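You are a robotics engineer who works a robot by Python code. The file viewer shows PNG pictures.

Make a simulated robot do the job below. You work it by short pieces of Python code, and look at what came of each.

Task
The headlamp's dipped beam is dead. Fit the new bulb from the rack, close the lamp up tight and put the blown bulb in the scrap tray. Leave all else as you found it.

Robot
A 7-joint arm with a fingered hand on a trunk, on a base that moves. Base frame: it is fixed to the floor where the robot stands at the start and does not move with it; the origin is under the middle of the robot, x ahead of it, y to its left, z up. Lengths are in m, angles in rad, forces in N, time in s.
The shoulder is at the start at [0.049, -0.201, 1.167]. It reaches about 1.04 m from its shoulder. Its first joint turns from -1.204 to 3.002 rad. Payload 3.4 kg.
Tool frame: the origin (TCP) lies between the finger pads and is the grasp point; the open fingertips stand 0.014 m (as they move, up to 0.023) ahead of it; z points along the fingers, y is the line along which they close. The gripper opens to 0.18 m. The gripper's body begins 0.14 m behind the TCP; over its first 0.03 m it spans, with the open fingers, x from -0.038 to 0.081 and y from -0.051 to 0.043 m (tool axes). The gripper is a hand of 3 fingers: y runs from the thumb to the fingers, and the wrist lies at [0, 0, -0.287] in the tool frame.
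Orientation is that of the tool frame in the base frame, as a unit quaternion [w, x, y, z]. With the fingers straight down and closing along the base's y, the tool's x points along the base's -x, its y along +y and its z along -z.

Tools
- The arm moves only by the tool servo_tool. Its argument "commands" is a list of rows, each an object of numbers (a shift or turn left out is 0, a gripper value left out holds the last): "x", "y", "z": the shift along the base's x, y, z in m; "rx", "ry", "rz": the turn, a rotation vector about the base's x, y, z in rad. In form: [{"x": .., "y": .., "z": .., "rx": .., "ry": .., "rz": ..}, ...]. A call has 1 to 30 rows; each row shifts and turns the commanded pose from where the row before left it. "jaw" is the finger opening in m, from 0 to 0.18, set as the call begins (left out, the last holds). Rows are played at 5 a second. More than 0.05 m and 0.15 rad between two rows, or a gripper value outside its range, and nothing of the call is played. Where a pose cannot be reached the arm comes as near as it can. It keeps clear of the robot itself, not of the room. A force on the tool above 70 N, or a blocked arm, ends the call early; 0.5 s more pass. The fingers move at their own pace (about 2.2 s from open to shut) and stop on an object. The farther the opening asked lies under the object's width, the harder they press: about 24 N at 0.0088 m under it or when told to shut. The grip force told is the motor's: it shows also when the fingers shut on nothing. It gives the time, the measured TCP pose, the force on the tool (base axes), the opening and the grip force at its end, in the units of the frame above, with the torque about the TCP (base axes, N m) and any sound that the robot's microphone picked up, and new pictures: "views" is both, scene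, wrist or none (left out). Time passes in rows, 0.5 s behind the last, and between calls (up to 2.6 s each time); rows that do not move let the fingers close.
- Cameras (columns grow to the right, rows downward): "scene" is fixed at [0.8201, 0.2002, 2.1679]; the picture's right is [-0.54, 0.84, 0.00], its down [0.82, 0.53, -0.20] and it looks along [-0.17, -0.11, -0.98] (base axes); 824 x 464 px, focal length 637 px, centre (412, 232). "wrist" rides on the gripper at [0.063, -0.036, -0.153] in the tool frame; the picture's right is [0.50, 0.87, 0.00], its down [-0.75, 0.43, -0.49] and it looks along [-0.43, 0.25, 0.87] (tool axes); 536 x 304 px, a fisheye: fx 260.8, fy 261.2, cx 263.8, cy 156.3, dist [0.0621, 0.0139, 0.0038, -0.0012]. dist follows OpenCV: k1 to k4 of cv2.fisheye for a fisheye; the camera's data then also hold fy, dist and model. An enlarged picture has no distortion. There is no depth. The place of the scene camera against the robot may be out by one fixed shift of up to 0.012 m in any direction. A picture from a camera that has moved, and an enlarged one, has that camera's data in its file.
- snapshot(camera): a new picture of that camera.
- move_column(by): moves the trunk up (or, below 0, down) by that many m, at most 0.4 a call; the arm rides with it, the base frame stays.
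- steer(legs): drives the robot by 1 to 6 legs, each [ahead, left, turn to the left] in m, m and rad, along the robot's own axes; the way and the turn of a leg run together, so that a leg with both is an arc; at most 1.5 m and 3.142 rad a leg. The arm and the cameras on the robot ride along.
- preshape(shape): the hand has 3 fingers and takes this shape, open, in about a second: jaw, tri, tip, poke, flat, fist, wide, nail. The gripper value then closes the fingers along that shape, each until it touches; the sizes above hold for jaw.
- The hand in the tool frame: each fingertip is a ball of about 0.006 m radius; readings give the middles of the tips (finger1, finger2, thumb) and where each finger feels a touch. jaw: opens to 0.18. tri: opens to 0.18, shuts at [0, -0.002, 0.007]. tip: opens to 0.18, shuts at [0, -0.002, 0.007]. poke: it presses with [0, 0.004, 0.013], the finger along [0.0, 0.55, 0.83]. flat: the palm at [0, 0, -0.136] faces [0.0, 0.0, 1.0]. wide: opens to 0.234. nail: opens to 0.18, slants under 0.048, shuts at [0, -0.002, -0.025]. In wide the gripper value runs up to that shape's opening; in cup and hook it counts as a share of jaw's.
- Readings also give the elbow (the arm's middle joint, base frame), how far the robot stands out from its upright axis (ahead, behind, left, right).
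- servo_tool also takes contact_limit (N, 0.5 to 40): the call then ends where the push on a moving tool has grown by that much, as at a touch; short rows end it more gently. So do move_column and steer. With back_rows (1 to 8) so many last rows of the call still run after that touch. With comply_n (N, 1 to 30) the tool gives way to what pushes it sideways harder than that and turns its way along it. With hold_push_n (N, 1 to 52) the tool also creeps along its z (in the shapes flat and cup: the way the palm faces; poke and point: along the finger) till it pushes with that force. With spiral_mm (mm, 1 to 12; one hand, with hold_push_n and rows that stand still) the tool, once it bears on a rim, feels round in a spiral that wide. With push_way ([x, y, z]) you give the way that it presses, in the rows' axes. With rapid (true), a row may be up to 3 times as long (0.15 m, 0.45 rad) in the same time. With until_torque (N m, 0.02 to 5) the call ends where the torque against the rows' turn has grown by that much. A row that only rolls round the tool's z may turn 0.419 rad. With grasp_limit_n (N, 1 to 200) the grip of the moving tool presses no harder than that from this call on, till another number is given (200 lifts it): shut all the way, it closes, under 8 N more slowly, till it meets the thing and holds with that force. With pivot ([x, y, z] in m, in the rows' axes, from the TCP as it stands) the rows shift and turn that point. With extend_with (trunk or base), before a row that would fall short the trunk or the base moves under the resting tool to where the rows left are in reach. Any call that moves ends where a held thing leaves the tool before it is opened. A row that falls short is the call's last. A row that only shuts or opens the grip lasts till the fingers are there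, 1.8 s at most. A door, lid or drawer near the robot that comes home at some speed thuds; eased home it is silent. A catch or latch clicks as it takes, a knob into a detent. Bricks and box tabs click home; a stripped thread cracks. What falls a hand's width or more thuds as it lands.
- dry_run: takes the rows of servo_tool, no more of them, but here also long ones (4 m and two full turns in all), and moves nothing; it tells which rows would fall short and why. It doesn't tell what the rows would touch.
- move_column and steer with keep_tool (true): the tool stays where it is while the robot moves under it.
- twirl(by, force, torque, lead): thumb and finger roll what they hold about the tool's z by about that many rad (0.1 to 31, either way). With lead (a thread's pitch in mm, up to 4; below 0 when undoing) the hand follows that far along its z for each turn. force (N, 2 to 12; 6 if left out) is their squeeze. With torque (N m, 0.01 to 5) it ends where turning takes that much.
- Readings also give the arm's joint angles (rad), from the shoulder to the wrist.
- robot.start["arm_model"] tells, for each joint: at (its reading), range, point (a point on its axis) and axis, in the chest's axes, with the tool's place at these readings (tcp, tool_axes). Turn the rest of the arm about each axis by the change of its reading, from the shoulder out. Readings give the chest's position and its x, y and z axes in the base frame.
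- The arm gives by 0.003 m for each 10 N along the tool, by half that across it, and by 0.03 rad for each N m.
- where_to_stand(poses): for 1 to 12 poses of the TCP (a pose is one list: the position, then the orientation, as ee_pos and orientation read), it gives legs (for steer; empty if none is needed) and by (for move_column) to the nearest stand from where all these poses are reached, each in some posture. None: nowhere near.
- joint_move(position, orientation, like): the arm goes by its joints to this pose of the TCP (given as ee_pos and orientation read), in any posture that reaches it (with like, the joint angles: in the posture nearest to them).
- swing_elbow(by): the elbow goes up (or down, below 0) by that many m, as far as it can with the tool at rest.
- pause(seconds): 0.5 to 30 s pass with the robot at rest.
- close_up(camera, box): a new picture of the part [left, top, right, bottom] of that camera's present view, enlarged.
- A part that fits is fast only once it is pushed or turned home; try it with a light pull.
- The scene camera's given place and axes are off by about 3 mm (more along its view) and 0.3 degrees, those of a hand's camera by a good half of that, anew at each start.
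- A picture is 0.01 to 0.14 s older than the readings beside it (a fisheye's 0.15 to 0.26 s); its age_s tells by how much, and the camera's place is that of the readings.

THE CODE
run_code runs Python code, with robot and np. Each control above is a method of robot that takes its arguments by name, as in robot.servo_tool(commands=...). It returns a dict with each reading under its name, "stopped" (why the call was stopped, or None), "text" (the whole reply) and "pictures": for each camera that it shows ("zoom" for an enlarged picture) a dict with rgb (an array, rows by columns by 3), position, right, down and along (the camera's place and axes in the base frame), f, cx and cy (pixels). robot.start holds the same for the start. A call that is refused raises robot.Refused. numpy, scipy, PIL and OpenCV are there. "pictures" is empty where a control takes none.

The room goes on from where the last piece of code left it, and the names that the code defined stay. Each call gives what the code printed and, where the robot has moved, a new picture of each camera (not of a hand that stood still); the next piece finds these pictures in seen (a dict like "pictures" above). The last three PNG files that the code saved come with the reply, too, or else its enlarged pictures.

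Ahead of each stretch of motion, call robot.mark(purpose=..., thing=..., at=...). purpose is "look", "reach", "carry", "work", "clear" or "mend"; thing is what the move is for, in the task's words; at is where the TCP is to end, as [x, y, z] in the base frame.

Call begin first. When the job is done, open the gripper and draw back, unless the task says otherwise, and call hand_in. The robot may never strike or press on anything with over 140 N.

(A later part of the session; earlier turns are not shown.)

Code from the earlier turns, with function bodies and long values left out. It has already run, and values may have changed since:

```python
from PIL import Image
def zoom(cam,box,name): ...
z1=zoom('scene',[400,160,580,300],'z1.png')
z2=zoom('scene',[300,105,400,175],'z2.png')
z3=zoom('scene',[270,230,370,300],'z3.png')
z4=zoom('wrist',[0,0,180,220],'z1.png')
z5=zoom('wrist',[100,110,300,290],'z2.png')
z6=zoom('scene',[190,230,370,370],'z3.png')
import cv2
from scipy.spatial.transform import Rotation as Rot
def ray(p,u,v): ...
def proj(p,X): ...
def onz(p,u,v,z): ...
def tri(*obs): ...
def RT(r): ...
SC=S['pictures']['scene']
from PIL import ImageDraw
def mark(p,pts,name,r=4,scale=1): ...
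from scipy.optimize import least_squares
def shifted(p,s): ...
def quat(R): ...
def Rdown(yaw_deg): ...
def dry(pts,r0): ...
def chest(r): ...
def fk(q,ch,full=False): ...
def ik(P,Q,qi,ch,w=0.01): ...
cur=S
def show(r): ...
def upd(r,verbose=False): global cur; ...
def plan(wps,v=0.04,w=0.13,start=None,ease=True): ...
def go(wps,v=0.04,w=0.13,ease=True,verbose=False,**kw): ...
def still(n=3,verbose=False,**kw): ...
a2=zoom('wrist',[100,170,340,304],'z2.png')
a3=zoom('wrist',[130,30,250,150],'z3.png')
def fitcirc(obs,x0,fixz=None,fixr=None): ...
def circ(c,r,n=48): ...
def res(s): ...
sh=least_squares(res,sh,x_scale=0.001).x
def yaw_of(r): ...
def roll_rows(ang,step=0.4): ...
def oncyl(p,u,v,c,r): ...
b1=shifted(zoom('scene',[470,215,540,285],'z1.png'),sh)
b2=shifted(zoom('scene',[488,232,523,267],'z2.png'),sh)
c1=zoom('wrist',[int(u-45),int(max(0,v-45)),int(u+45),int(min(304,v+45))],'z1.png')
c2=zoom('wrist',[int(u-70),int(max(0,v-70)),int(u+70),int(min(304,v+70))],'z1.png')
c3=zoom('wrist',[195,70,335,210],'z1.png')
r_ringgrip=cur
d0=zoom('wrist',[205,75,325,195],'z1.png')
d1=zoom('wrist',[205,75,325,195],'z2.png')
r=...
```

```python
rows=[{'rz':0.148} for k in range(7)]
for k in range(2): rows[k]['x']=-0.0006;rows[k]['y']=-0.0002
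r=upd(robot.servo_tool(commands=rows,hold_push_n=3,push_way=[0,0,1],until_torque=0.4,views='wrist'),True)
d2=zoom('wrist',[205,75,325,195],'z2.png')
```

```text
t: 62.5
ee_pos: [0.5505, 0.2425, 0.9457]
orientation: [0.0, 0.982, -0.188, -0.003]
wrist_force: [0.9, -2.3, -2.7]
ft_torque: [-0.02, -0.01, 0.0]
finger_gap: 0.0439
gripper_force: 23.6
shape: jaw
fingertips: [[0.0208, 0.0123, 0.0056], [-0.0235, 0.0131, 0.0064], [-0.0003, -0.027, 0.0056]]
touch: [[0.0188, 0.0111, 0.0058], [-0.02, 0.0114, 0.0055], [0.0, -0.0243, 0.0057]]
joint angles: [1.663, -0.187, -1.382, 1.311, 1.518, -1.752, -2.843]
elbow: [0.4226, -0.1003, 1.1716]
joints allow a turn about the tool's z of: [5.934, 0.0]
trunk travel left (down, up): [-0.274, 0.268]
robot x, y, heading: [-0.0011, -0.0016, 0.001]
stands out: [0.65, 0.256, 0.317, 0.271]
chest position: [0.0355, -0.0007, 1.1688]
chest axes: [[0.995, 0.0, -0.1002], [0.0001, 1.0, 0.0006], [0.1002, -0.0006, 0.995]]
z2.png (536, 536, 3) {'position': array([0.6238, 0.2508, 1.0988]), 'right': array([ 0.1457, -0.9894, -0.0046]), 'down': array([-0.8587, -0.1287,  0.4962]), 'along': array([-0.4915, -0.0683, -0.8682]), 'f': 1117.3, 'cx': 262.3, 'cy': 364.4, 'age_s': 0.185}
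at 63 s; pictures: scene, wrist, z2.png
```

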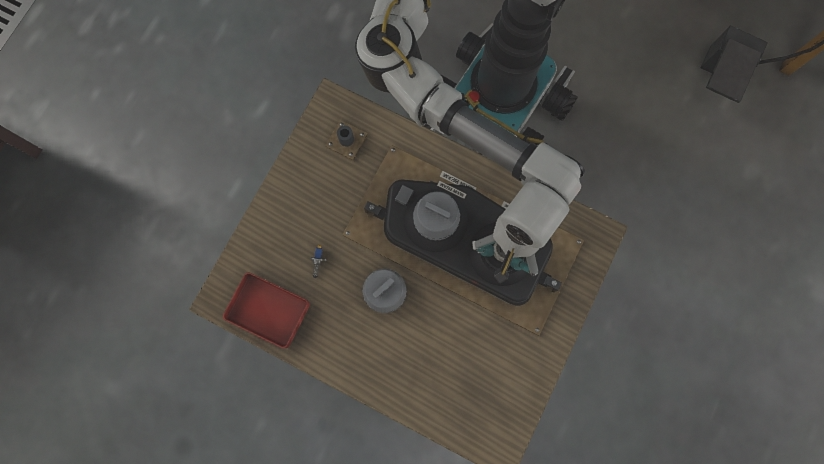

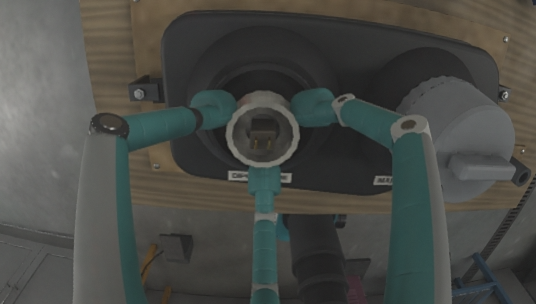

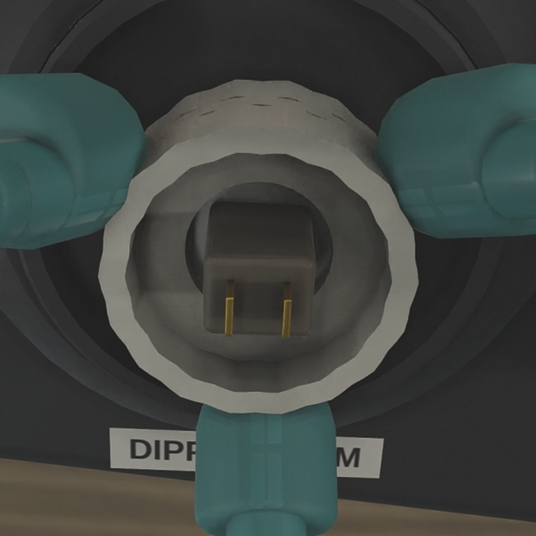

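```python
ring_turn=(yaw_of(cur)+360)-yaw_of(r_ringgrip);print(ring_turn)
rows=[{'x':0.0}]*2+roll_rows(-np.radians(270))
rows[2]['z']=-0.0006;rows[3]['z']=-0.0006
r=upd(robot.servo_tool(commands=rows,jaw=0.06,views='wrist'));print(r['joint angles'])
c4=zoom('wrist',[195,70,335,210],'z1.png')
r=still(3,jaw=0.035)
yaw_r2=yaw_of(cur)
for i in range(5):
    zb4=cur['ee_pos'][2]
    rows=[{'rz':0.16} for k in range(6)]
    r=upd(robot.servo_tool(commands=rows,hold_push_n=3,push_way=[0,0,1],until_torque=0.4))
    print(r['joint angles'])
    if r['stopped'] or r['ee_pos'][2]-zb4>0.003 or (r['wrist_force'][2]>-0.9): break
```

```text
293.04065327417777
t 67.4 pos [0.5503 0.2447 0.9467] zaxis [-0.0038 -0.005  -1.    ] yaw_y -21.5 F [-0.5, 0.2, -0.4] T [0.02, 0.0, 0.02] gap 0.0599 grip 0.0 stopped None
[1.698, -0.19, -1.428, 1.293, 1.567, -1.717, 1.861]
z1.png (536, 536, 3) {'position': array([0.5408, 0.3137, 1.1006]), 'right': array([ 0.9887,  0.1499, -0.0054]), 'down': array([ 0.1329, -0.8582,  0.4958]), 'along': array([ 0.0697, -0.4909, -0.8684]), 'f': 949.4, 'cx': 263.1, 'cy': 332.2, 'age_s': 0.163}
t 69.2 pos [0.5493 0.2441 0.9454] zaxis [-0.0066 -0.0045 -1.    ] yaw_y -21.3 F [-2.7, 0.8, -1.1] T [-0.01, -0.03, 0.04] gap 0.0436 grip 23.1 stopped None
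    touch: [[0.0199, 0.0122, 0.0059], [-0.0211, 0.0118, 0.0057], [0.0002, -0.0219, 0.0053]]
t 71.1 pos [0.5498 0.2423 0.9465] zaxis [ 0.0043 -0.0046 -1.    ] yaw_y 33.5 F [-2.2, -0.5, -1.6] T [0.01, 0.01, -0.06] gap 0.0436 grip 22.6 stopped None
    touch: [[0.0198, 0.0119, 0.0059], [-0.0202, 0.0125, 0.0065], [-0.0001, -0.0223, 0.0059]]
[1.682, -0.185, -1.41, 1.314, 1.539, -1.73, 0.909]
t 73.0 pos [0.5509 0.2427 0.9476] zaxis [-0.002  0.    -1.   ] yaw_y 88.7 F [-2.3, -0.9, -3.8] T [0.01, 0.01, -0.02] gap 0.0432 grip 22.3 stopped None
    touch: [[0.0203, 0.0115, 0.0058], [-0.0199, 0.0114, 0.0063], [-0.0002, -0.0218, 0.0059]]
[1.674, -0.188, -1.396, 1.307, 1.529, -1.74, -0.056]
t 74.9 pos [0.5513 0.2427 0.9477] zaxis [-0.0036  0.0027 -1.    ] yaw_y 143.6 F [0.0, -0.7, -1.6] T [0.01, -0.04, -0.04] gap 0.0432 grip 22.4 stopped None
    touch: [[0.0197, 0.0125, 0.006], [-0.0205, 0.0112, 0.0067], [-0.0005, -0.0223, 0.0058]]
[1.665, -0.185, -1.386, 1.309, 1.522, -1.745, -1.014]
t 76.8 pos [0.5513 0.2432 0.9481] zaxis [-0.0021  0.004  -1.    ] yaw_y -161.2 F [0.7, 0.0, -2.4] T [-0.01, -0.06, -0.03] gap 0.0429 grip 21.8 stopped None
    touch: [[0.0198, 0.0109, 0.0058], [-0.0199, 0.0111, 0.006], [0.0001, -0.022, 0.0065]]
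[1.66, -0.188, -1.379, 1.307, 1.515, -1.751, -1.979]
t 78.7 pos [0.5514 0.2429 0.951 ] zaxis [-0.0076  0.0031 -1.    ] yaw_y -106.6 F [0.5, -1.1, -0.2] T [-0.05, -0.02, -0.02] gap 0.043 grip 22.4 stopped None
    touch: [[0.0196, 0.0111, 0.0063], [-0.0194, 0.0113, 0.0059], [0.0, -0.0212, 0.0054]]
[1.662, -0.192, -1.37, 1.299, 1.517, -1.761, -2.941]
at 79 s; pictures: scene, wrist, z1.png
```

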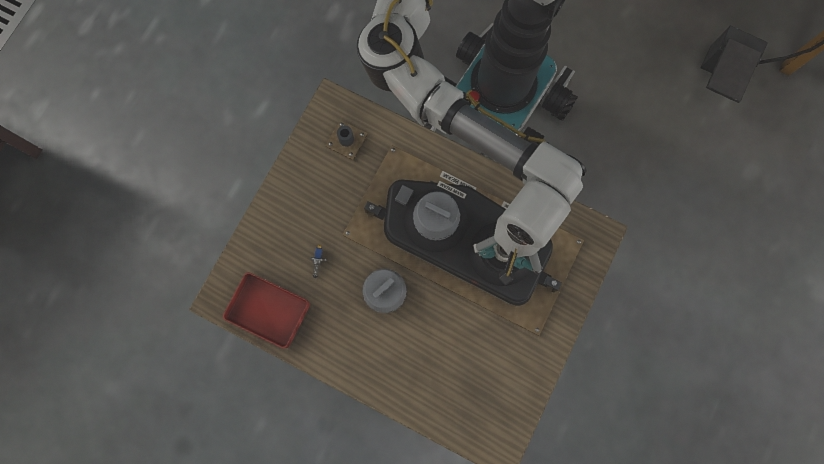

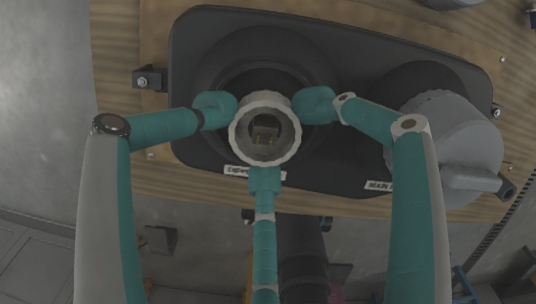

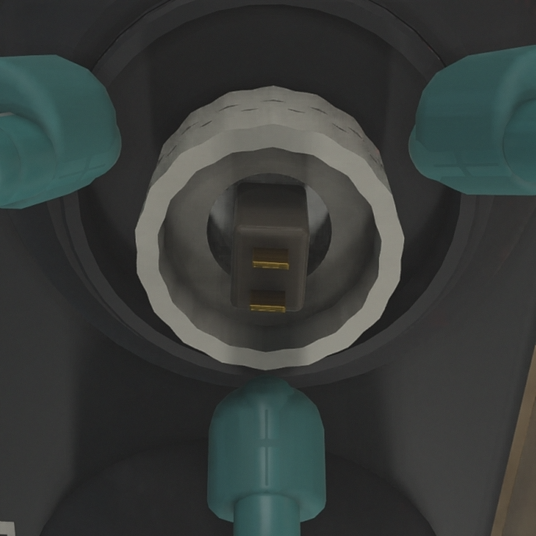

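```python
r_ringfree=cur
print(cur['fingertips'],cur['joint angles'])
d3=zoom('wrist',[205,75,325,195],'z2.png')
p=np.array(cur['ee_pos']);Y=yaw_of(cur)
for T,Yt in [((0.70,0.185),-150),((0.70,0.185),180),((0.695,0.18),170),((0.62,-0.19),180)]:
    wps=[((p[0],p[1],0.99),Rdown(Y)),((0.5*(p[0]+T[0])+0.03,0.5*(p[1]+T[1]),0.99),Rdown((Y%360+Yt%360)/2)),((T[0],T[1],0.92),Rdown(Yt)),((T[0],T[1],0.82),Rdown(Yt))]
    rows=plan(wps);print(T,len(rows),robot.dry_run(commands=rows)['text'].split('\n')[0])
    print(ik(np.array([T[0],T[1],0.82]),Rdown(Yt),np.array(cur['joint angles']),chest(cur)))
```

```text
[[0.0233, 0.0121, 0.0057], [-0.0217, 0.0131, 0.0055], [-0.0004, -0.0264, 0.0059]] [1.662, -0.192, -1.37, 1.299, 1.517, -1.761, -2.941]
z2.png (536, 536, 3) {'position': array([0.6224, 0.2579, 1.1053]), 'right': array([ 0.2342, -0.9722, -0.0067]), 'down': array([-0.8421, -0.2062,  0.4984]), 'along': array([-0.4858, -0.1111, -0.867 ]), 'f': 1117.3, 'cx': 262.3, 'cy': 364.4, 'age_s': 0.169}
(0.7, 0.185) 12 would fall short: row 12 (row 12: joint 2 at its end (1 is at the shoulder); short by 0.008 m and 0.0 rad; the last pose is in reach with the trunk moved by -0.05 m; with extend_with the robot looks for a place from which the rows are in reach)
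(array([ 1.5716, -0.4014, -1.6175,  0.454 ,  1.5391, -1.4793, -2.8064]), np.float64(0.003236128944653268), np.float64(0.010278203157661668))
(0.7, 0.185) 16 would fall short: row 12 (row 12: joint 2 at its end (1 is at the shoulder); short by 0.02 m and 0.122 rad; the last pose is in reach with the trunk moved by -0.05 m; with extend_with the robot looks for a place from which the rows are in reach)
(array([ 1.5716, -0.4014, -1.6174,  0.4539,  1.539 , -1.4794, -2.2829]), np.float64(0.0032294066351428023), np.float64(0.01025668364430817))
(0.695, 0.18) 17 every row is in reach
(array([ 1.5371, -0.3885, -1.492 ,  0.4776,  1.4033, -1.524 , -2.1017]), np.float64(2.1099497310634895e-05), np.float64(6.432528636149744e-05))
(0.62, -0.19) 18 every row is in reach
(array([ 1.3707,  0.7297, -1.339 ,  1.7604,  1.3623, -1.6428, -2.1439]), np.float64(5.507693641652665e-06), np.float64(2.1124386512800044e-05))
at 79 s; pictures: scene, wrist, z2.png
```

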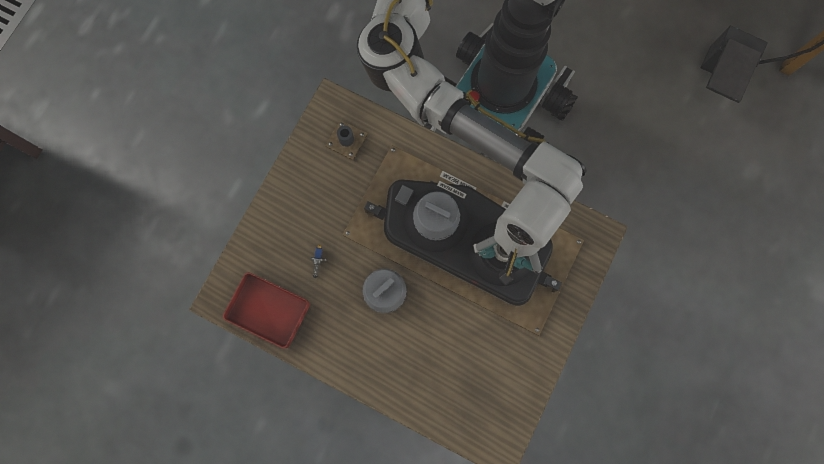

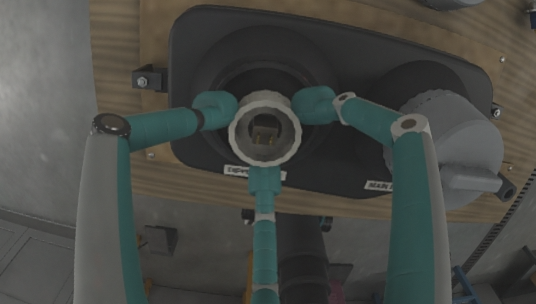

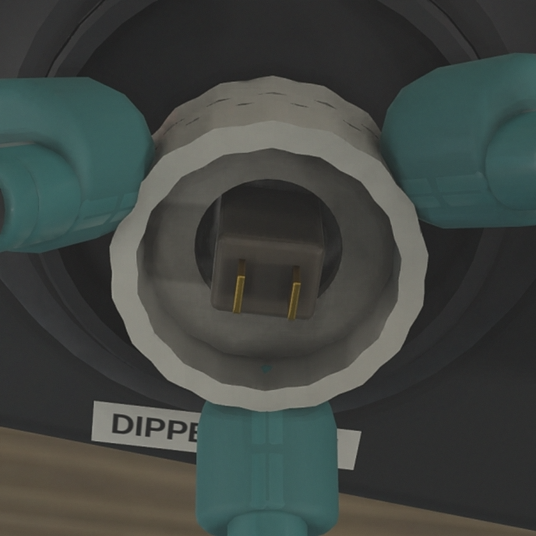

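```python
RINGT=np.array([0.62,-0.195])
robot.mark(purpose='carry',thing='bulb retaining ring',at=[RINGT[0],RINGT[1],0.822])
r=go([((0.551,0.2432,0.985),Rdown(Y))],v=0.008,contact_limit=5,ease=False)
if not r['stopped']:
    wps=[((0.558,0.21,1.025),Rdown(240)),((0.595,0.0,1.03),Rdown(190)),((RINGT[0],RINGT[1],0.90),Rdown(140)),((RINGT[0],RINGT[1],0.836),Rdown(140))]
    print(robot.dry_run(commands=plan(wps))['text'])
    r=go(wps,views='both');W8=r['pictures']['wrist']
    if not r['stopped']:
        r=upd(robot.servo_tool(commands=[{'z':-0.003}]*10,contact_limit=3,views='both'),True)
        e1=shifted(zoom('scene',[488,232,523,267],'z1.png'),sh)
```

```text
t 80.9 pos [0.5495 0.2434 0.9854] zaxis [-0.0042 -0.0014 -1.    ] yaw_y -106.4 F [-0.5, -0.4, -0.5] T [-0.03, 0.0, -0.01] gap 0.043 grip 22.6 stopped None
    touch: [[0.0193, 0.0111, 0.0056], [-0.0194, 0.0105, 0.0069], [-0.0006, -0.0228, 0.0064]]
every row is in reach
fingertips at the last pose, as now bent (base frame): [[0.596, -0.203, 0.829], [0.626, -0.169, 0.829], [0.64, -0.211, 0.829]]
t 85.4 pos [ 0.6202 -0.1947  0.835 ] zaxis [-0.0072 -0.0034 -1.    ] yaw_y 140.3 F [0.4, 0.2, 0.0] T [-0.03, 0.0, 0.0] gap 0.043 grip 23.1 stopped None
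    touch: [[0.0202, 0.0113, 0.0064], [-0.0206, 0.0104, 0.0058], [0.0004, -0.0225, 0.006]]
t: 87.2
ee_pos: [0.621, -0.1948, 0.8223]
orientation: [-0.004, -0.425, 0.905, -0.001]
wrist_force: [-0.7, -0.4, 0.7]
ft_torque: [-0.01, 0.0, 0.01]
finger_gap: 0.043
gripper_force: 22.4
shape: jaw
fingertips: [[0.0218, 0.0123, 0.0058], [-0.0222, 0.0114, 0.0055], [-0.0004, -0.0264, 0.0059]]
touch: [[0.0202, 0.0111, 0.0063], [-0.0205, 0.0097, 0.007], [0.0002, -0.0222, 0.0064]]
joint angles: [1.571, 0.75, -1.585, 1.773, 1.482, -1.517, -1.421]
elbow: [0.3497, -0.4403, 1.1393]
joints allow a turn about the tool's z of: [4.363, -1.571]
trunk travel left (down, up): [-0.275, 0.267]
robot x, y, heading: [-0.0012, -0.0016, 0.001]
stands out: [0.685, 0.256, 0.239, 0.516]
chest position: [0.033, -0.0057, 1.1687]
chest axes: [[0.9951, 0.0004, -0.0991], [0.0, 1.0, 0.0041], [0.0991, -0.0041, 0.9951]]
stopped in row 7: the force on the tool changed by as much as was asked; the commanded pose now lies on the row's line, as far along as the tool got
z1.png (464, 824, 3) {'position': array([0.8201, 0.2002, 2.1679]), 'right': array([-0.5394,  0.8421,  0.    ]), 'down': array([ 0.8248,  0.5283, -0.2016]), 'along': array([-0.1698, -0.1088, -0.9795]), 'f': 8450.3, 'cx': -827.5, 'cy': -0.0, 'age_s': 0.113}
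at 87 s; pictures: scene, wrist, z1.png
```

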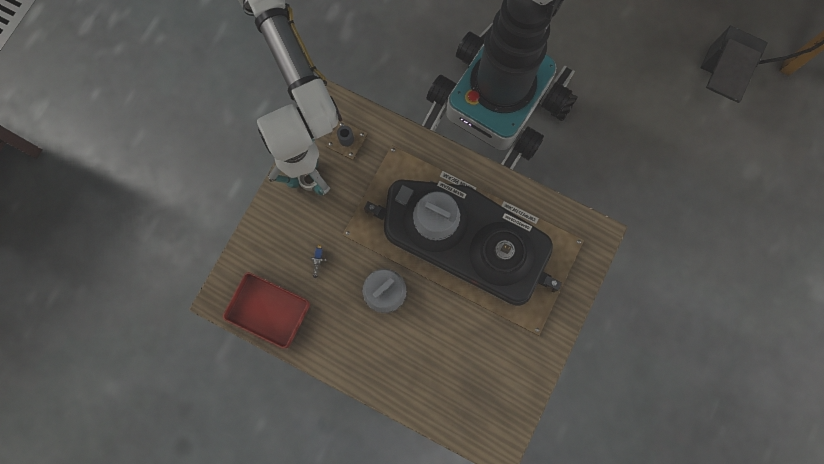

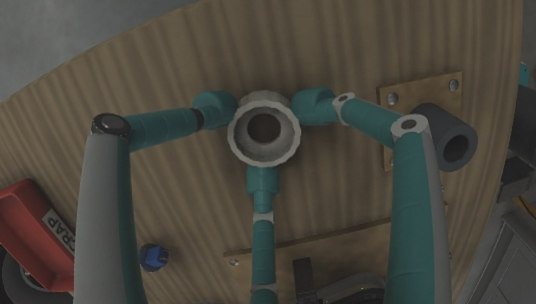

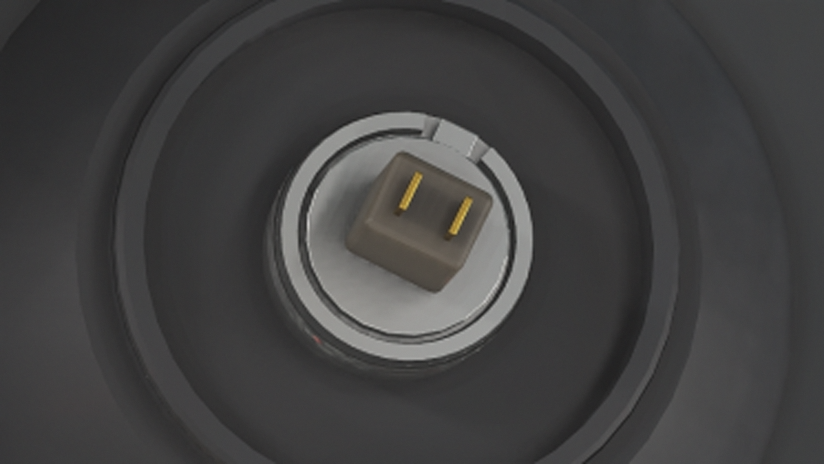

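```python
r_ringdown=cur
f1=zoom('wrist',[128,232,180,284],'z1.png')
f2=zoom('wrist',[370,60,490,180],'z2.png')
f3=shifted(zoom('scene',[296,238,341,283],'z3.png'),sh)
```

```text
z1.png (536, 536, 3) {'position': array([ 0.6084, -0.2665,  0.9762]), 'right': array([-0.9853,  0.1706,  0.0056]), 'down': array([0.1517, 0.8602, 0.4868]), 'along': array([ 0.0783,  0.4804, -0.8735]), 'f': 1999.5, 'cx': 1209.3, 'cy': -603.8, 'age_s': 0.185}
z2.png (536, 536, 3) {'position': array([ 0.6084, -0.2665,  0.9762]), 'right': array([-0.9853,  0.1706,  0.0056]), 'down': array([0.1517, 0.8602, 0.4868]), 'along': array([ 0.0783,  0.4804, -0.8735]), 'f': 756.9, 'cx': -323.8, 'cy': 407.3, 'age_s': 0.185}
z3.png (464, 824, 3) {'position': array([0.8201, 0.2002, 2.1679]), 'right': array([-0.5394,  0.8421,  0.    ]), 'down': array([ 0.8248,  0.5283, -0.2016]), 'along': array([-0.1698, -0.1088, -0.9795]), 'f': 6572.5, 'cx': 1376.1, 'cy': -61.9, 'age_s': 0.113}
at 87 s; pictures: z1.png, z2.png, z3.png
```

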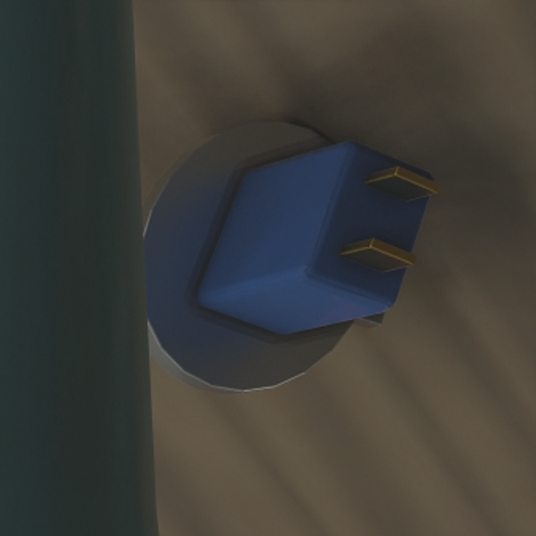

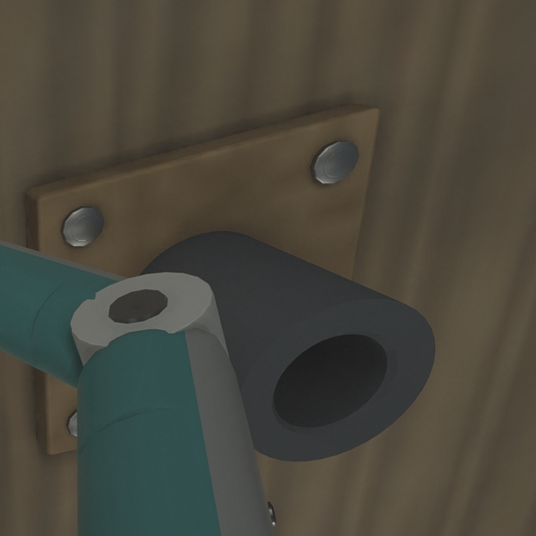

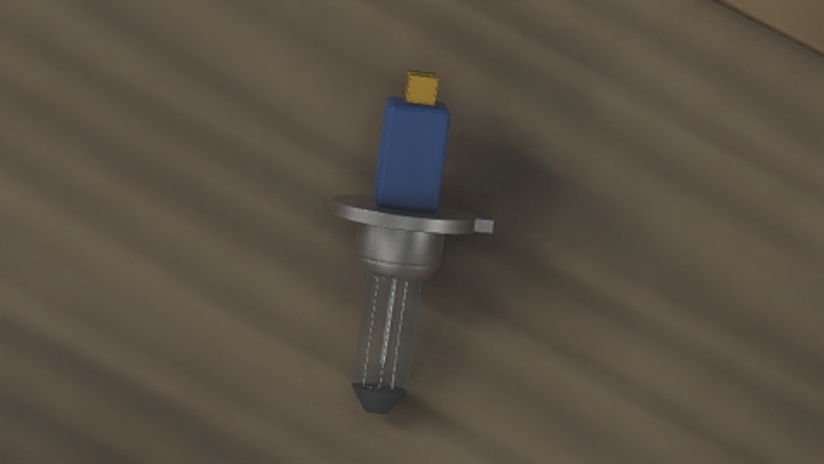

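```python
def campose(p):
    return np.array([p['right'],p['down'],p['along']]).T,np.array(p['position'])
def withpose(p,R,t):
    q=dict(p);q['right'],q['down'],q['along']=R[:,0],R[:,1],R[:,2];q['position']=t;return q
def orth(R):
    u,s,vt=np.linalg.svd(R);return u@vt
def corr(p,x):
    R,t=campose(p);R=orth(R)
    return withpose(p,R@Rot.from_rotvec(x[3:6]).as_matrix(),t+R@x[:3])
def raw(p):
    q=dict(p);q['position']=np.array(SC['position']);return q
b2r,b1r,e1r,f3r=raw(b2),raw(b1),raw(e1),raw(f3)
OBS={
'Am':[(b2r,418,174),(c1,348,364),(c2,267,335),(c3,246,320),(d0,250,359),(d1,233,351),(d2,287,336),(d3,292,319),(c4,250,307)],
'Ap':[(b2r,404,208),(c1,322,366),(c2,294,328),(c3,280,312),(d0,291,347),(d1,274,356),(d2,288,296),(d3,296,279),(c4,285,309)],
'Bm':[(b2r,468,198),(c1,340,390),(c2,254,301),(c3,228,279),(d0,231,310),(d1,239,299),(d2,229,335),(d3,237,312),(c4,254,264)],
'Bp':[(b2r,454,233),(c1,312,392),(c2,281,293),(c3,262,270),(d0,271,299),(d1,281,304),(d2,230,296),(d3,241,274),(c4,289,266)],
'l1':[(z5,253,123),(a3,320,219),(z1,461,177)],
'l2':[(z5,362,163),(a3,410,18),(z1,551,221),(b1r,592,77)],
'l3':[(z5,247,140),(a3,353,239),(b1r,396,20),(c2,66,398)],
'ps':[(z4,199,147),(a2,116,143),(z2,699,297)],
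'r1':[(z4,70,92),(a2,95,196),(z2,493,195)],
'r2':[(z4,86,170),(a2,144,214),(z2,420,327)],
'r3':[(a2,129,244),(z2,283,258),(f2,83,226)],
'r4':[(a2,82,227),(z2,357,127),(f2,336,161)],
'ps2':[(a2,310,225),(z3,596,20)],
'bs':[(z5,455,279),(z1,625,408),(c1,93,394),(b1r,739,449)],
'np1':[(f1,373,239),(f3r,408,74)],
'np2':[(f1,414,259),(f3r,438,77)],
}
def isscene(p): return p['position'][2]>2
def BA(OBS,x0=None):
    names=list(OBS);keys=sorted({tuple(np.round(p['position'],4)) for o in OBS.values() for p,u,v in o if not isscene(p)})
    X0=np.array([tri(*[(shifted(p,sh) if isscene(p) else p,u,v) for p,u,v in OBS[n]])[0] for n in names])
    def unpack(x): return x[:6],x[6:12],x[12:12+6*len(keys)].reshape(-1,6),x[12+6*len(keys):].reshape(-1,3)
    def f(x):
        w,s,d,X=unpack(x);out=[];cache={}
        for n,Xi in zip(names,X):
            for p,u,v in OBS[n]:
                if id(p) not in cache:
                    cache[id(p)]=corr(p,s) if isscene(p) else corr(p,w+d[keys.index(tuple(np.round(p['position'],4)))])
                out+=list((proj(cache[id(p)],Xi)-[u,v])/1.5)
        return np.r_[out,w/np.array([.0017]*3+[.003]*3),s/np.array([.009]*3+[.005]*3),(d/np.array([.0006]*3+[.002]*3)).ravel()]
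    x=np.r_[np.zeros(12+6*len(keys)),X0.ravel()]
    so=least_squares(f,x,x_scale=0.001,loss='soft_l1');w,s,d,X=unpack(so.x)
    print('wrist',w,'scene',s,'cost',so.cost);print(np.round(d*1000,1))
    for n,Xi in zip(names,X): print(n,Xi)
    return w,s,dict(zip(names,X))
wcal,scal,PTS=BA(OBS)
def cal(p): return corr(raw(p),scal) if isscene(p) else corr(p,wcal)
print('rack top',fitcirc([(cal(f2),[(434,345),(365,299),(295,461),(390,422)]),(cal(z2),[(326,185),(430,185),(378,136),(378,234)]),(cal(a2),[(76,250),(107,247),(93,261),(92,235)])],[0.5,-0.185,0.86,0.016]))
print('rack bore',fitcirc([(cal(f2),[(273,405),(387,360),(350,335),(305,428)]),(cal(z2),[(347,185),(406,185),(377,157),(377,213)])],[0.5,-0.185,0.86,0.009]))
```

```text
wrist [-0.0007  0.0023  0.0006  0.0012 -0.0001  0.0018] scene [-0.0085  0.009   0.003  -0.0042  0.0054 -0.0019] cost 45.412909531304734
[[-0.   0.2 -0.2 -0.5 -1.  -0.2]
 [-0.3  0.5  0.2 -0.7 -2.   0.7]
 [-0.2 -0.4 -0.   0.6 -0.4  0.1]
 [-0.3 -0.3 -0.   0.4 -0.4 -0.1]
 [-0.   0.3  0.3  0.1  0.9  0.3]
 [ 1.1 -0.4 -0.   0.6  1.1 -0.1]
 [ 0.7 -0.3  0.   0.5  0.9 -0. ]
 [-0.2 -0.  -0.1  0.  -0.5  0.5]
 [-0.3 -0.   0.1  0.1 -0.5  0.1]
 [-0.1  0.6  0.1 -0.7 -0.2  0.1]
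 [ 0.2  0.1 -0.1  0.2  2.4 -0.4]]
Am [0.5484 0.2378 0.9625]
Ap [0.5542 0.2385 0.9629]
Bm [0.5476 0.2457 0.9626]
Bp [0.5534 0.2464 0.9628]
l1 [0.4749 0.2043 0.8892]
l2 [0.4692 0.2654 0.8888]
l3 [0.4856 0.2052 0.8909]
ps [ 0.4643 -0.0784  0.8122]
r1 [ 0.4716 -0.1563  0.8119]
r2 [ 0.5235 -0.1512  0.8119]
r3 [ 0.5282 -0.2032  0.812 ]
r4 [ 0.4764 -0.2082  0.8121]
ps2 [ 0.6754 -0.0584  0.8134]
bs [0.5387 0.3654 0.8619]
np1 [ 0.7329 -0.0937  0.8279]
np2 [ 0.7303 -0.0886  0.8269]
rack top (array([ 0.499 , -0.1788,  0.851 ,  0.0174]), array([ 0.43, -0.56,  0.08,  0.23,  0.53, -1.27, -0.38, -0.54, -0.92, -1.05,  1.23,  2.22]))
rack bore (array([ 0.5   , -0.1797,  0.8522,  0.0097]), array([ 0.18,  0.13,  0.02,  0.02, -0.1 , -0.08, -0.06, -0.11]))
at 87 s; pictures: none, as the robot has not moved
```

```python
robot.mark(purpose='clear',thing='bulb retaining ring',at=[0.62,-0.195,0.865])
rows=[{'x':0.0}]*2+plan([((0.6208,-0.1948,0.865),Rdown(140))],v=0.025,ease=False)
r=upd(robot.servo_tool(commands=rows,jaw=0.06,views='wrist'));W9=r['pictures']['wrist']
g1=zoom('wrist',[205,55,325,175],'z3.png')
u,v=proj(W9,[0.755,-0.082,0.815]);print(u,v)
g2=zoom('wrist',[int(u-30),int(v-30),int(u+30),int(v+30)],'z2.png')
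AXL=np.array([0.5507,0.2425])
robot.mark(purpose='reach',thing='blown bulb',at=[AXL[0],AXL[1],0.951])
wps=[((0.60,-0.05,1.015),Rdown(158)),((0.565,0.16,1.025),Rdown(178)),((AXL[0],AXL[1],0.99),Rdown(185.5))]
print(robot.dry_run(commands=plan(wps))['text'])
r=go(wps,jaw=0.038,views='wrist');print(r['fingertips'])
W10=r['pictures']['wrist']
u,v=proj(W10,[AXL[0],AXL[1],0.94])
g3=zoom('wrist',[int(u-50),int(v-50),int(u+50),int(v+50)],'z1.png')
```

```text
t 89.7 pos [ 0.6199 -0.1943  0.8651] zaxis [ 0.  0. -1.] yaw_y 139.6 F [-0.6, 0.4, -0.1] T [-0.01, -0.05, -0.02] gap 0.0601 grip 0.1 stopped None
z3.png (536, 536, 3) {'position': array([ 0.6063, -0.2677,  1.0182]), 'right': array([-0.9839,  0.1786,  0.0015]), 'down': array([0.1562, 0.8567, 0.4917]), 'along': array([ 0.0865,  0.484 , -0.8708]), 'f': 1101.2, 'cx': 262.1, 'cy': 453.9, 'age_s': 0.18}
164.360998970582 228.64016221252055
z2.png (536, 536, 3) {'position': array([ 0.6063, -0.2677,  1.0182]), 'right': array([-0.9839,  0.1786,  0.0015]), 'down': array([0.1562, 0.8567, 0.4917]), 'along': array([ 0.0865,  0.484 , -0.8708]), 'f': 1897.3, 'cx': 1057.6, 'cy': -301.8, 'age_s': 0.18}
every row is in reach
fingertips at the last pose, as now bent (base frame): [[0.536, 0.209, 0.982], [0.53, 0.272, 0.983], [0.587, 0.246, 0.983]]
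t 93.3 pos [0.5503 0.2423 0.9901] zaxis [ 0.0044 -0.004  -1.    ] yaw_y -174.6 F [0.8, -0.1, 0.0] T [0.05, 0.01, -0.01] gap 0.039 grip 0.0 stopped None
[[0.0216, 0.0125, 0.0072], [-0.0218, 0.0122, 0.0068], [-0.0004, -0.0254, 0.0068]]
z1.png (536, 536, 3) {'position': array([0.5924, 0.1836, 1.1443]), 'right': array([-0.8122, -0.5833, -0.0011]), 'down': array([-0.5098,  0.709 ,  0.4873]), 'along': array([-0.2834,  0.3963, -0.8732]), 'f': 1333.8, 'cx': 272.2, 'cy': 510.9, 'age_s': 0.188}
at 93 s; pictures: scene, wrist, z3.png, z2.png, z1.png
```

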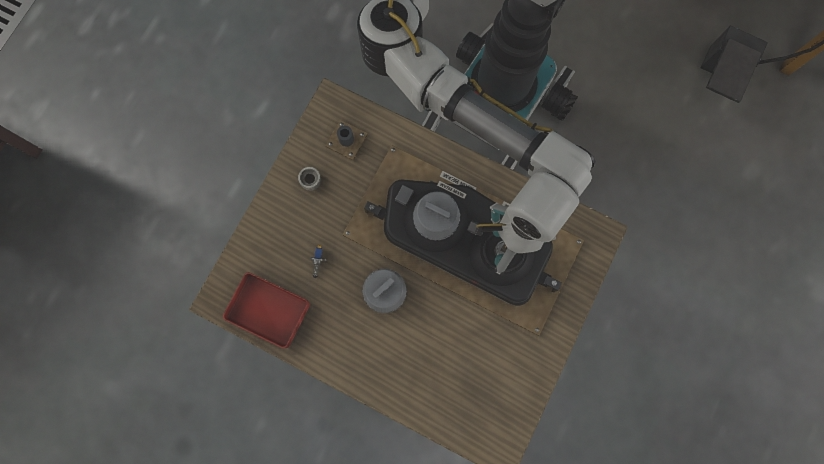

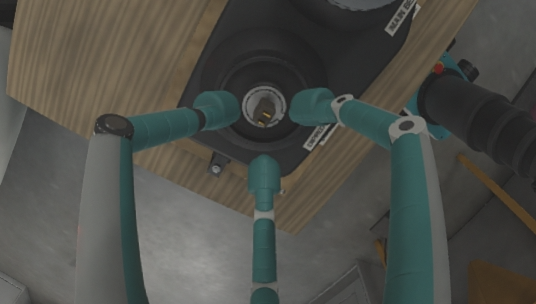

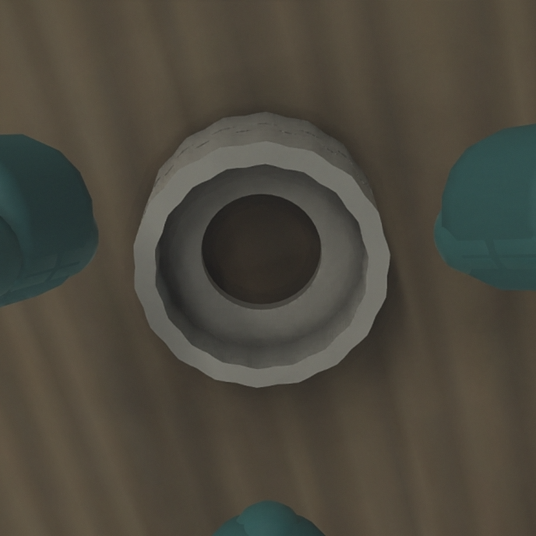

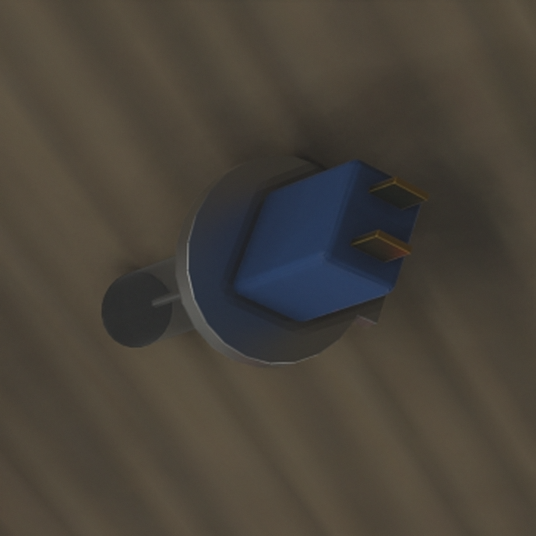

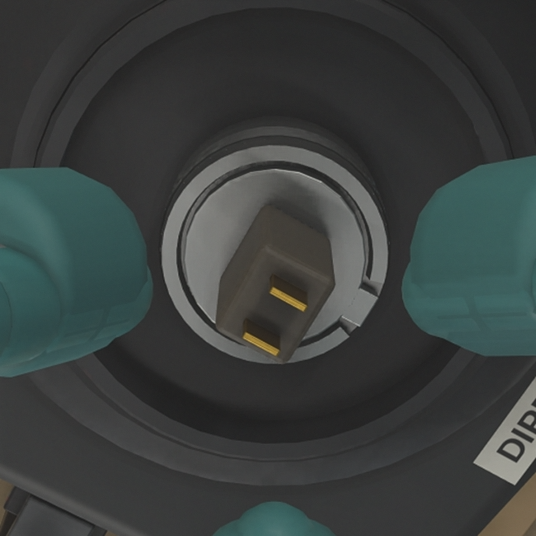

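```python
G3,E1=cal(g3),cal(e1)
print('pins',tri((G3,306,309),(E1,418,174)),tri((G3,271,291),(E1,404,208)),tri((G3,279,354),(E1,468,198)),tri((G3,244,336),(E1,454,233)))
for n in ['Am','Ap','Bm','Bp']: print(n,proj(G3,PTS[n]))
print('seat outer',fitcirc([(G3,[(162,255),(275,145),(387,250),(215,345),(320,352),(200,172)]),(E1,[(281,236),(533,236),(405,112),(408,360),(320,325),(497,325)])],[0.55,0.24,0.93,0.019]))
print('seat inner',fitcirc([(G3,[(177,255),(275,160),(372,250),(212,326)]),(E1,[(300,236),(516,236),(405,128),(408,344)])],[0.55,0.24,0.93,0.016]))
print('flange',fitcirc([(G3,[(186,255),(275,168),(366,250),(215,320)]),(E1,[(307,236),(510,236),(395,137),(408,336)])],[0.55,0.24,0.93,0.015]))
print('tab',tri((G3,378,297),(E1,441,120)),tri((G3,360,326),(E1,479,137)))
print('block top',tri((G3,270,247),(E1,364,222)),tri((G3,335,280),(E1,398,152)),tri((G3,286,362),(E1,494,197)),tri((G3,218,327),(E1,462,267)))
print('block bottom',tri((G3,265,203),(E1,345,243)))
g4=zoom('wrist',[238,80,294,136],'z1.png')
```

```text
pins (array([0.549 , 0.2376, 0.9655]), array([0.0002, 0.0002])) (array([0.5543, 0.2385, 0.9648]), array([0.0001, 0.0001])) (array([0.548 , 0.2455, 0.9653]), array([0.0002, 0.0002])) (array([0.5534, 0.2465, 0.9643]), array([0.0001, 0.0001]))
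Am [307.1264 303.6078]
Ap [271.3733 285.7846]
Bm [279.116  348.6332]
Bp [244.2951 331.08  ]
seat outer (array([0.5509, 0.2422, 0.9349, 0.0184]), array([-0.06, -0.36, -0.17, -0.04, -0.1 , -0.22,  0.26,  0.1 ,  0.23,  0.04,  0.34, -0.02]))
seat inner (array([0.5508, 0.2422, 0.935 , 0.016 ]), array([-0.01, -0.12, -0.16, -0.1 ,  0.02, -0.04,  0.25,  0.17]))
flange (array([0.5505, 0.2424, 0.9343, 0.0149]), array([-0.17, -0.2 , -0.12,  0.  ,  0.24,  0.04,  0.07,  0.13]))
tab (array([0.5337, 0.2373, 0.9374]), array([0.0001, 0.0001])) (array([0.5326, 0.2434, 0.936 ]), array([0., 0.]))
block top (array([0.5573, 0.235 , 0.9583]), array([0.0005, 0.0005])) (array([0.5462, 0.2338, 0.9578]), array([0.0001, 0.0001])) (array([0.544 , 0.249 , 0.9562]), array([0., 0.])) (array([0.5555, 0.2504, 0.9562]), array([0.0001, 0.0001]))
block bottom (array([0.558 , 0.2347, 0.94  ]), array([0.0001, 0.0001]))
z1.png (536, 536, 3) {'position': array([0.5924, 0.1836, 1.1443]), 'right': array([-0.8122, -0.5833, -0.0011]), 'down': array([-0.5098,  0.709 ,  0.4873]), 'along': array([-0.2834,  0.3963, -0.8732]), 'f': 1999.5, 'cx': 250.5, 'cy': 645.8, 'age_s': 0.188}
at 93 s; pictures: z1.png
```

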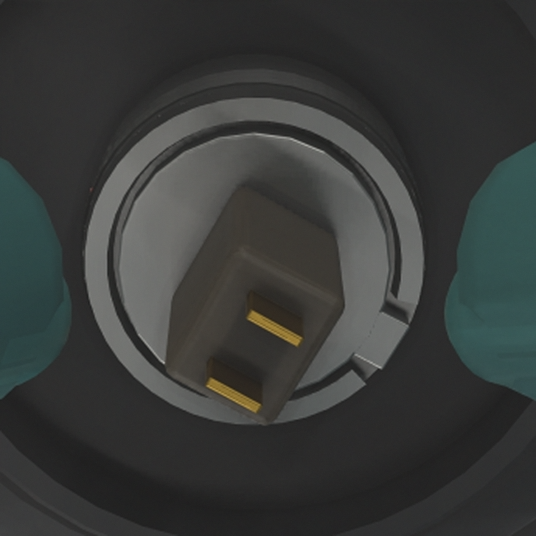

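```python
AXL=np.array([0.5506,0.2424])
r=go([((AXL[0],AXL[1],0.952),Rdown(185.5))],v=0.012,contact_limit=5,views='wrist')
h1=zoom('wrist',[215,85,315,185],'z1.png')
if not r['stopped']:
    r=still(4,jaw=0.0,grasp_limit_n=12,views='wrist',verbose=True)
    h2=zoom('wrist',[215,85,315,185],'z2.png')
```

```text
t 95.4 pos [0.5515 0.2428 0.9535] zaxis [-0.0018  0.007  -1.    ] yaw_y -174.3 F [0.2, -0.4, -0.8] T [0.01, -0.01, 0.0] gap 0.039 grip 0.0 stopped None
z1.png (536, 536, 3) {'position': array([0.5934, 0.1815, 1.1063]), 'right': array([-0.8128, -0.5826, -0.003 ]), 'down': array([-0.5064,  0.704 ,  0.4979]), 'along': array([-0.2879,  0.4062, -0.8672]), 'f': 1355.8, 'cx': 261.5, 'cy': 383.1, 'age_s': 0.159}
t: 97.6
ee_pos: [0.5513, 0.2427, 0.9531]
orientation: [-0.002, 0.741, -0.671, -0.003]
wrist_force: [-0.4, 0.0, -0.3]
mean force: [-0.15, 0.11, 0.18]
ft_torque: [0.02, 0.01, 0.0]
finger_gap: 0.0146
gripper_force: 12.8
shape: jaw
fingertips: [[0.011, 0.0058, 0.0062], [-0.0133, 0.0064, 0.0062], [-0.0001, -0.0083, 0.0048]]
touch: [[0.0068, 0.0058, 0.0057], [-0.0094, 0.0064, 0.0054], [-0.0004, -0.004, 0.0058]]
joint angles: [1.766, -0.175, -1.478, 1.309, 1.641, -1.662, -1.749]
elbow: [0.4196, -0.1038, 1.2036]
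joints allow a turn about the tool's z of: [5.061, -1.222]
trunk travel left (down, up): [-0.275, 0.267]
robot x, y, heading: [-0.0011, -0.0016, 0.001]
stands out: [0.619, 0.256, 0.301, 0.27]
chest position: [0.0341, -0.0014, 1.1668]
chest axes: [[0.9948, 0.0001, -0.1015], [0.0, 1.0, 0.0006], [0.1015, -0.0006, 0.9948]]
z2.png (536, 536, 3) {'position': array([0.5933, 0.1814, 1.1059]), 'right': array([-0.813 , -0.5824, -0.0025]), 'down': array([-0.506 ,  0.7043,  0.498 ]), 'along': array([-0.2882,  0.4061, -0.8672]), 'f': 1355.8, 'cx': 261.5, 'cy': 383.1, 'age_s': 0.17}
at 98 s; pictures: scene, wrist, z1.png, z2.png
```

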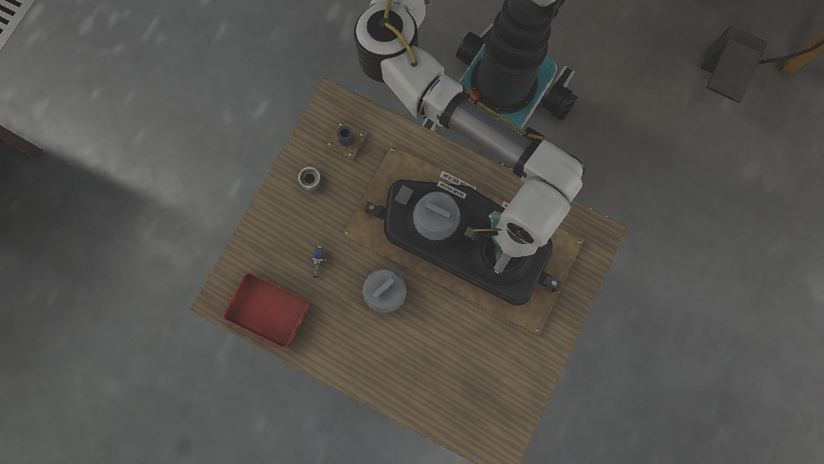

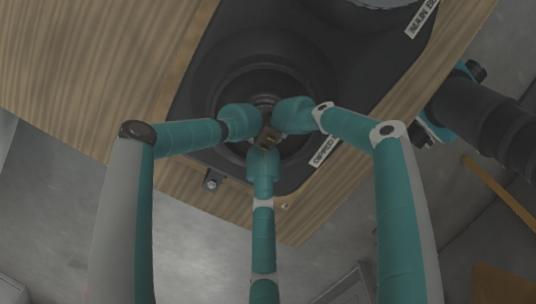

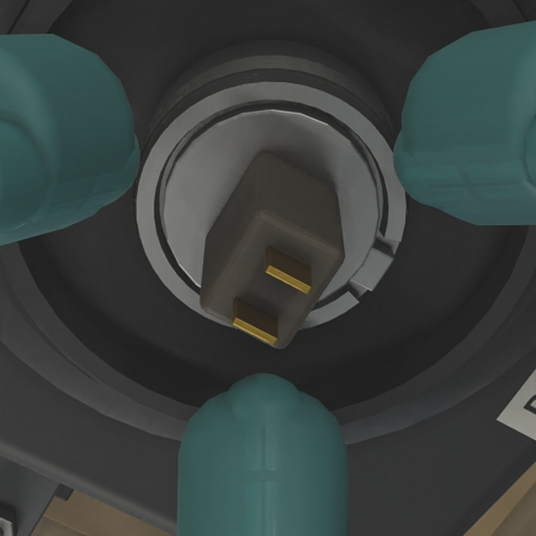

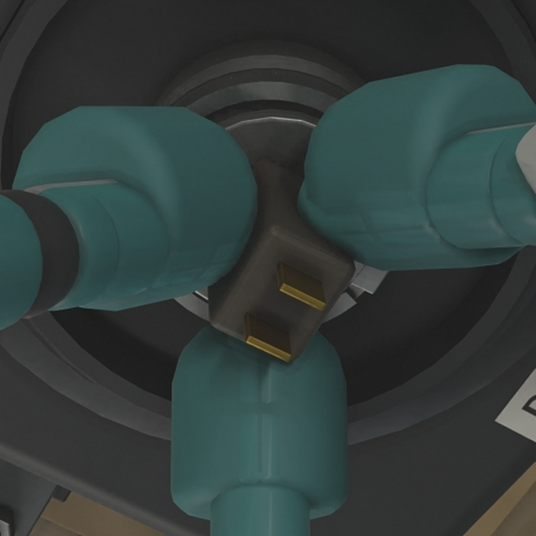

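```python
r_oldgrip=cur
robot.mark(purpose='work',thing='blown bulb',at=[AXL[0],AXL[1],1.01])
r=go([((0.5508,0.2426,1.01),Rdown(185.5))],v=0.006,contact_limit=6,ease=False,views='both',verbose=True)
h3=zoom('wrist',[215,65,315,165],'z1.png')
print('tray',[tri((cal(z6),a,b),(cal(a2),c_,d_)) for a,b,c_,d_ in [(303,142,447,382),(509,240,441,277),(434,390,516,316)]])
```

```text
t: 100.5
ee_pos: [0.5516, 0.2428, 1.0083]
orientation: [-0.001, 0.741, -0.672, 0.001]
wrist_force: [0.3, -0.3, 0.1]
ft_torque: [0.0, -0.03, 0.01]
finger_gap: 0.0138
gripper_force: 11.9
shape: jaw
fingertips: [[0.0105, 0.0066, 0.0072], [-0.0119, 0.0077, 0.0065], [0.0, -0.0074, 0.0066]]
touch: [[0.0072, 0.0055, 0.0072], [-0.0094, 0.0073, 0.0053], [0.0005, -0.0041, 0.0061]]
joint angles: [1.834, -0.197, -1.422, 1.253, 1.688, -1.733, -1.77]
elbow: [0.4127, -0.0955, 1.2357]
joints allow a turn about the tool's z of: [4.887, -1.222]
trunk travel left (down, up): [-0.275, 0.267]
robot x, y, heading: [-0.0011, -0.0016, 0.001]
stands out: [0.618, 0.256, 0.302, 0.271]
chest position: [0.0325, -0.001, 1.1712]
chest axes: [[0.9953, 0.0, -0.0971], [0.0, 1.0, 0.0005], [0.0971, -0.0005, 0.9953]]
z1.png (536, 536, 3) {'position': array([0.5925, 0.1828, 1.1625]), 'right': array([-0.8134, -0.5818, -0.0022]), 'down': array([-0.5082,  0.7086,  0.4895]), 'along': array([-0.2832,  0.3992, -0.872 ]), 'f': 1338.4, 'cx': 261.3, 'cy': 489.9, 'age_s': 0.184}
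tray [(array([ 0.8836, -0.1408,  0.884 ]), array([0.0359, 0.0359])), (array([ 0.8449, -0.0425,  0.8092]), array([0.0022, 0.0022])), (array([ 0.946 , -0.0265,  0.8264]), array([0.0012, 0.0012]))]
at 101 s; pictures: scene, wrist, z1.png
```

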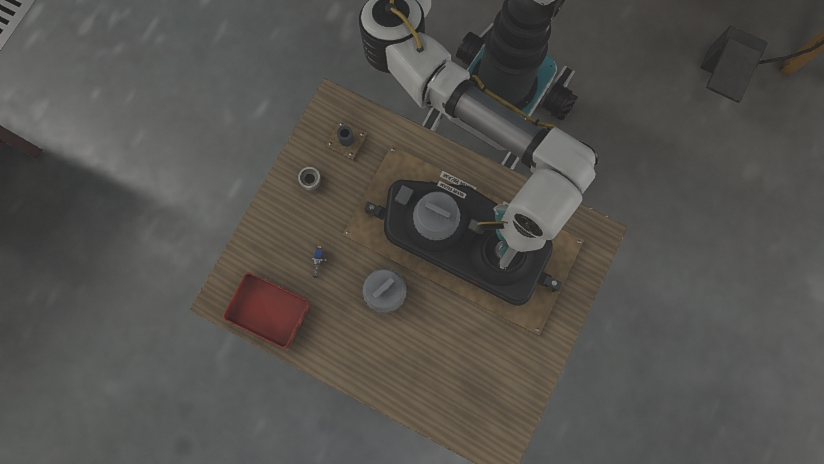

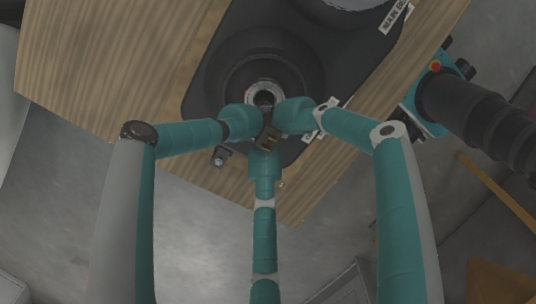

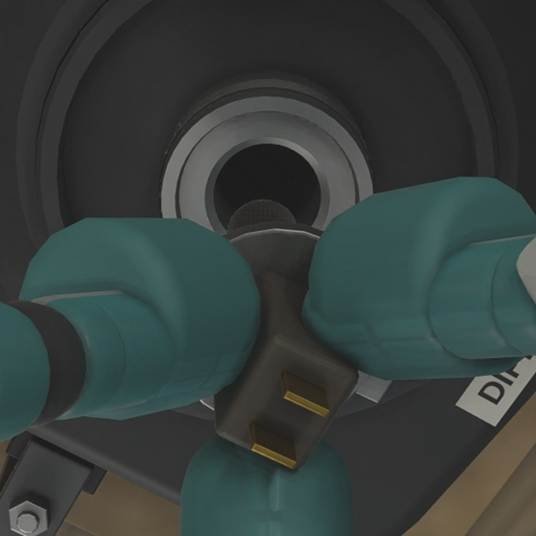

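```python
def crop(p,box,k):
    l,t,r_,b=box
    q=dict(p);q['rgb']=cv2.resize(p['rgb'][t:b,l:r_],None,fx=k,fy=k,interpolation=cv2.INTER_CUBIC)
    q['f']=p['f']*k;q['cx']=(p['cx']-l+0.5)*k-0.5;q['cy']=(p['cy']-t+0.5)*k-0.5
    if 'fy' in p:q['fy']=p['fy']*k
    return q
def lines(p,polys,name,cols=None):
    im=Image.fromarray(p['rgb']).convert('RGB');d=ImageDraw.Draw(im)
    for i,poly in enumerate(polys):
        pts=[]
        for a,b in zip(poly[:-1],poly[1:]):
            for s in np.linspace(0,1,6): pts.append(tuple(proj(p,np.array(a)*(1-s)+np.array(b)*s)))
        d.line(pts,fill=(cols[i] if cols else (0,255,0)),width=1)
    im.save(name)
Z6=cal(z6)
polys=[]
for h in (0.83,0.845):
    cs=[onz(Z6,u,v,h) for u,v in [(301,137),(515,237),(436,396),(220,293)]];print(h,cs)
    polys.append(cs+cs[:1])
lines(cal(crop(a2,(380,250,536,400),4)),polys,'z1.png',[(0,255,0),(255,255,0)])
lines(cal(crop(W9,(0,140,150,304),4)),polys,'z2.png',[(0,255,0),(255,255,0)])
```

```text
0.83 [array([ 0.8609, -0.1885,  0.83  ]), array([ 0.8398, -0.0384,  0.83  ]), array([ 0.9474, -0.0238,  0.83  ]), array([ 0.9683, -0.1737,  0.83  ])]
0.845 [array([ 0.8606, -0.1841,  0.845 ]), array([ 0.8397, -0.0357,  0.845 ]), array([ 0.9461, -0.0213,  0.845 ]), array([ 0.9667, -0.1695,  0.845 ])]
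at 101 s; pictures: z1.png, z2.png
```

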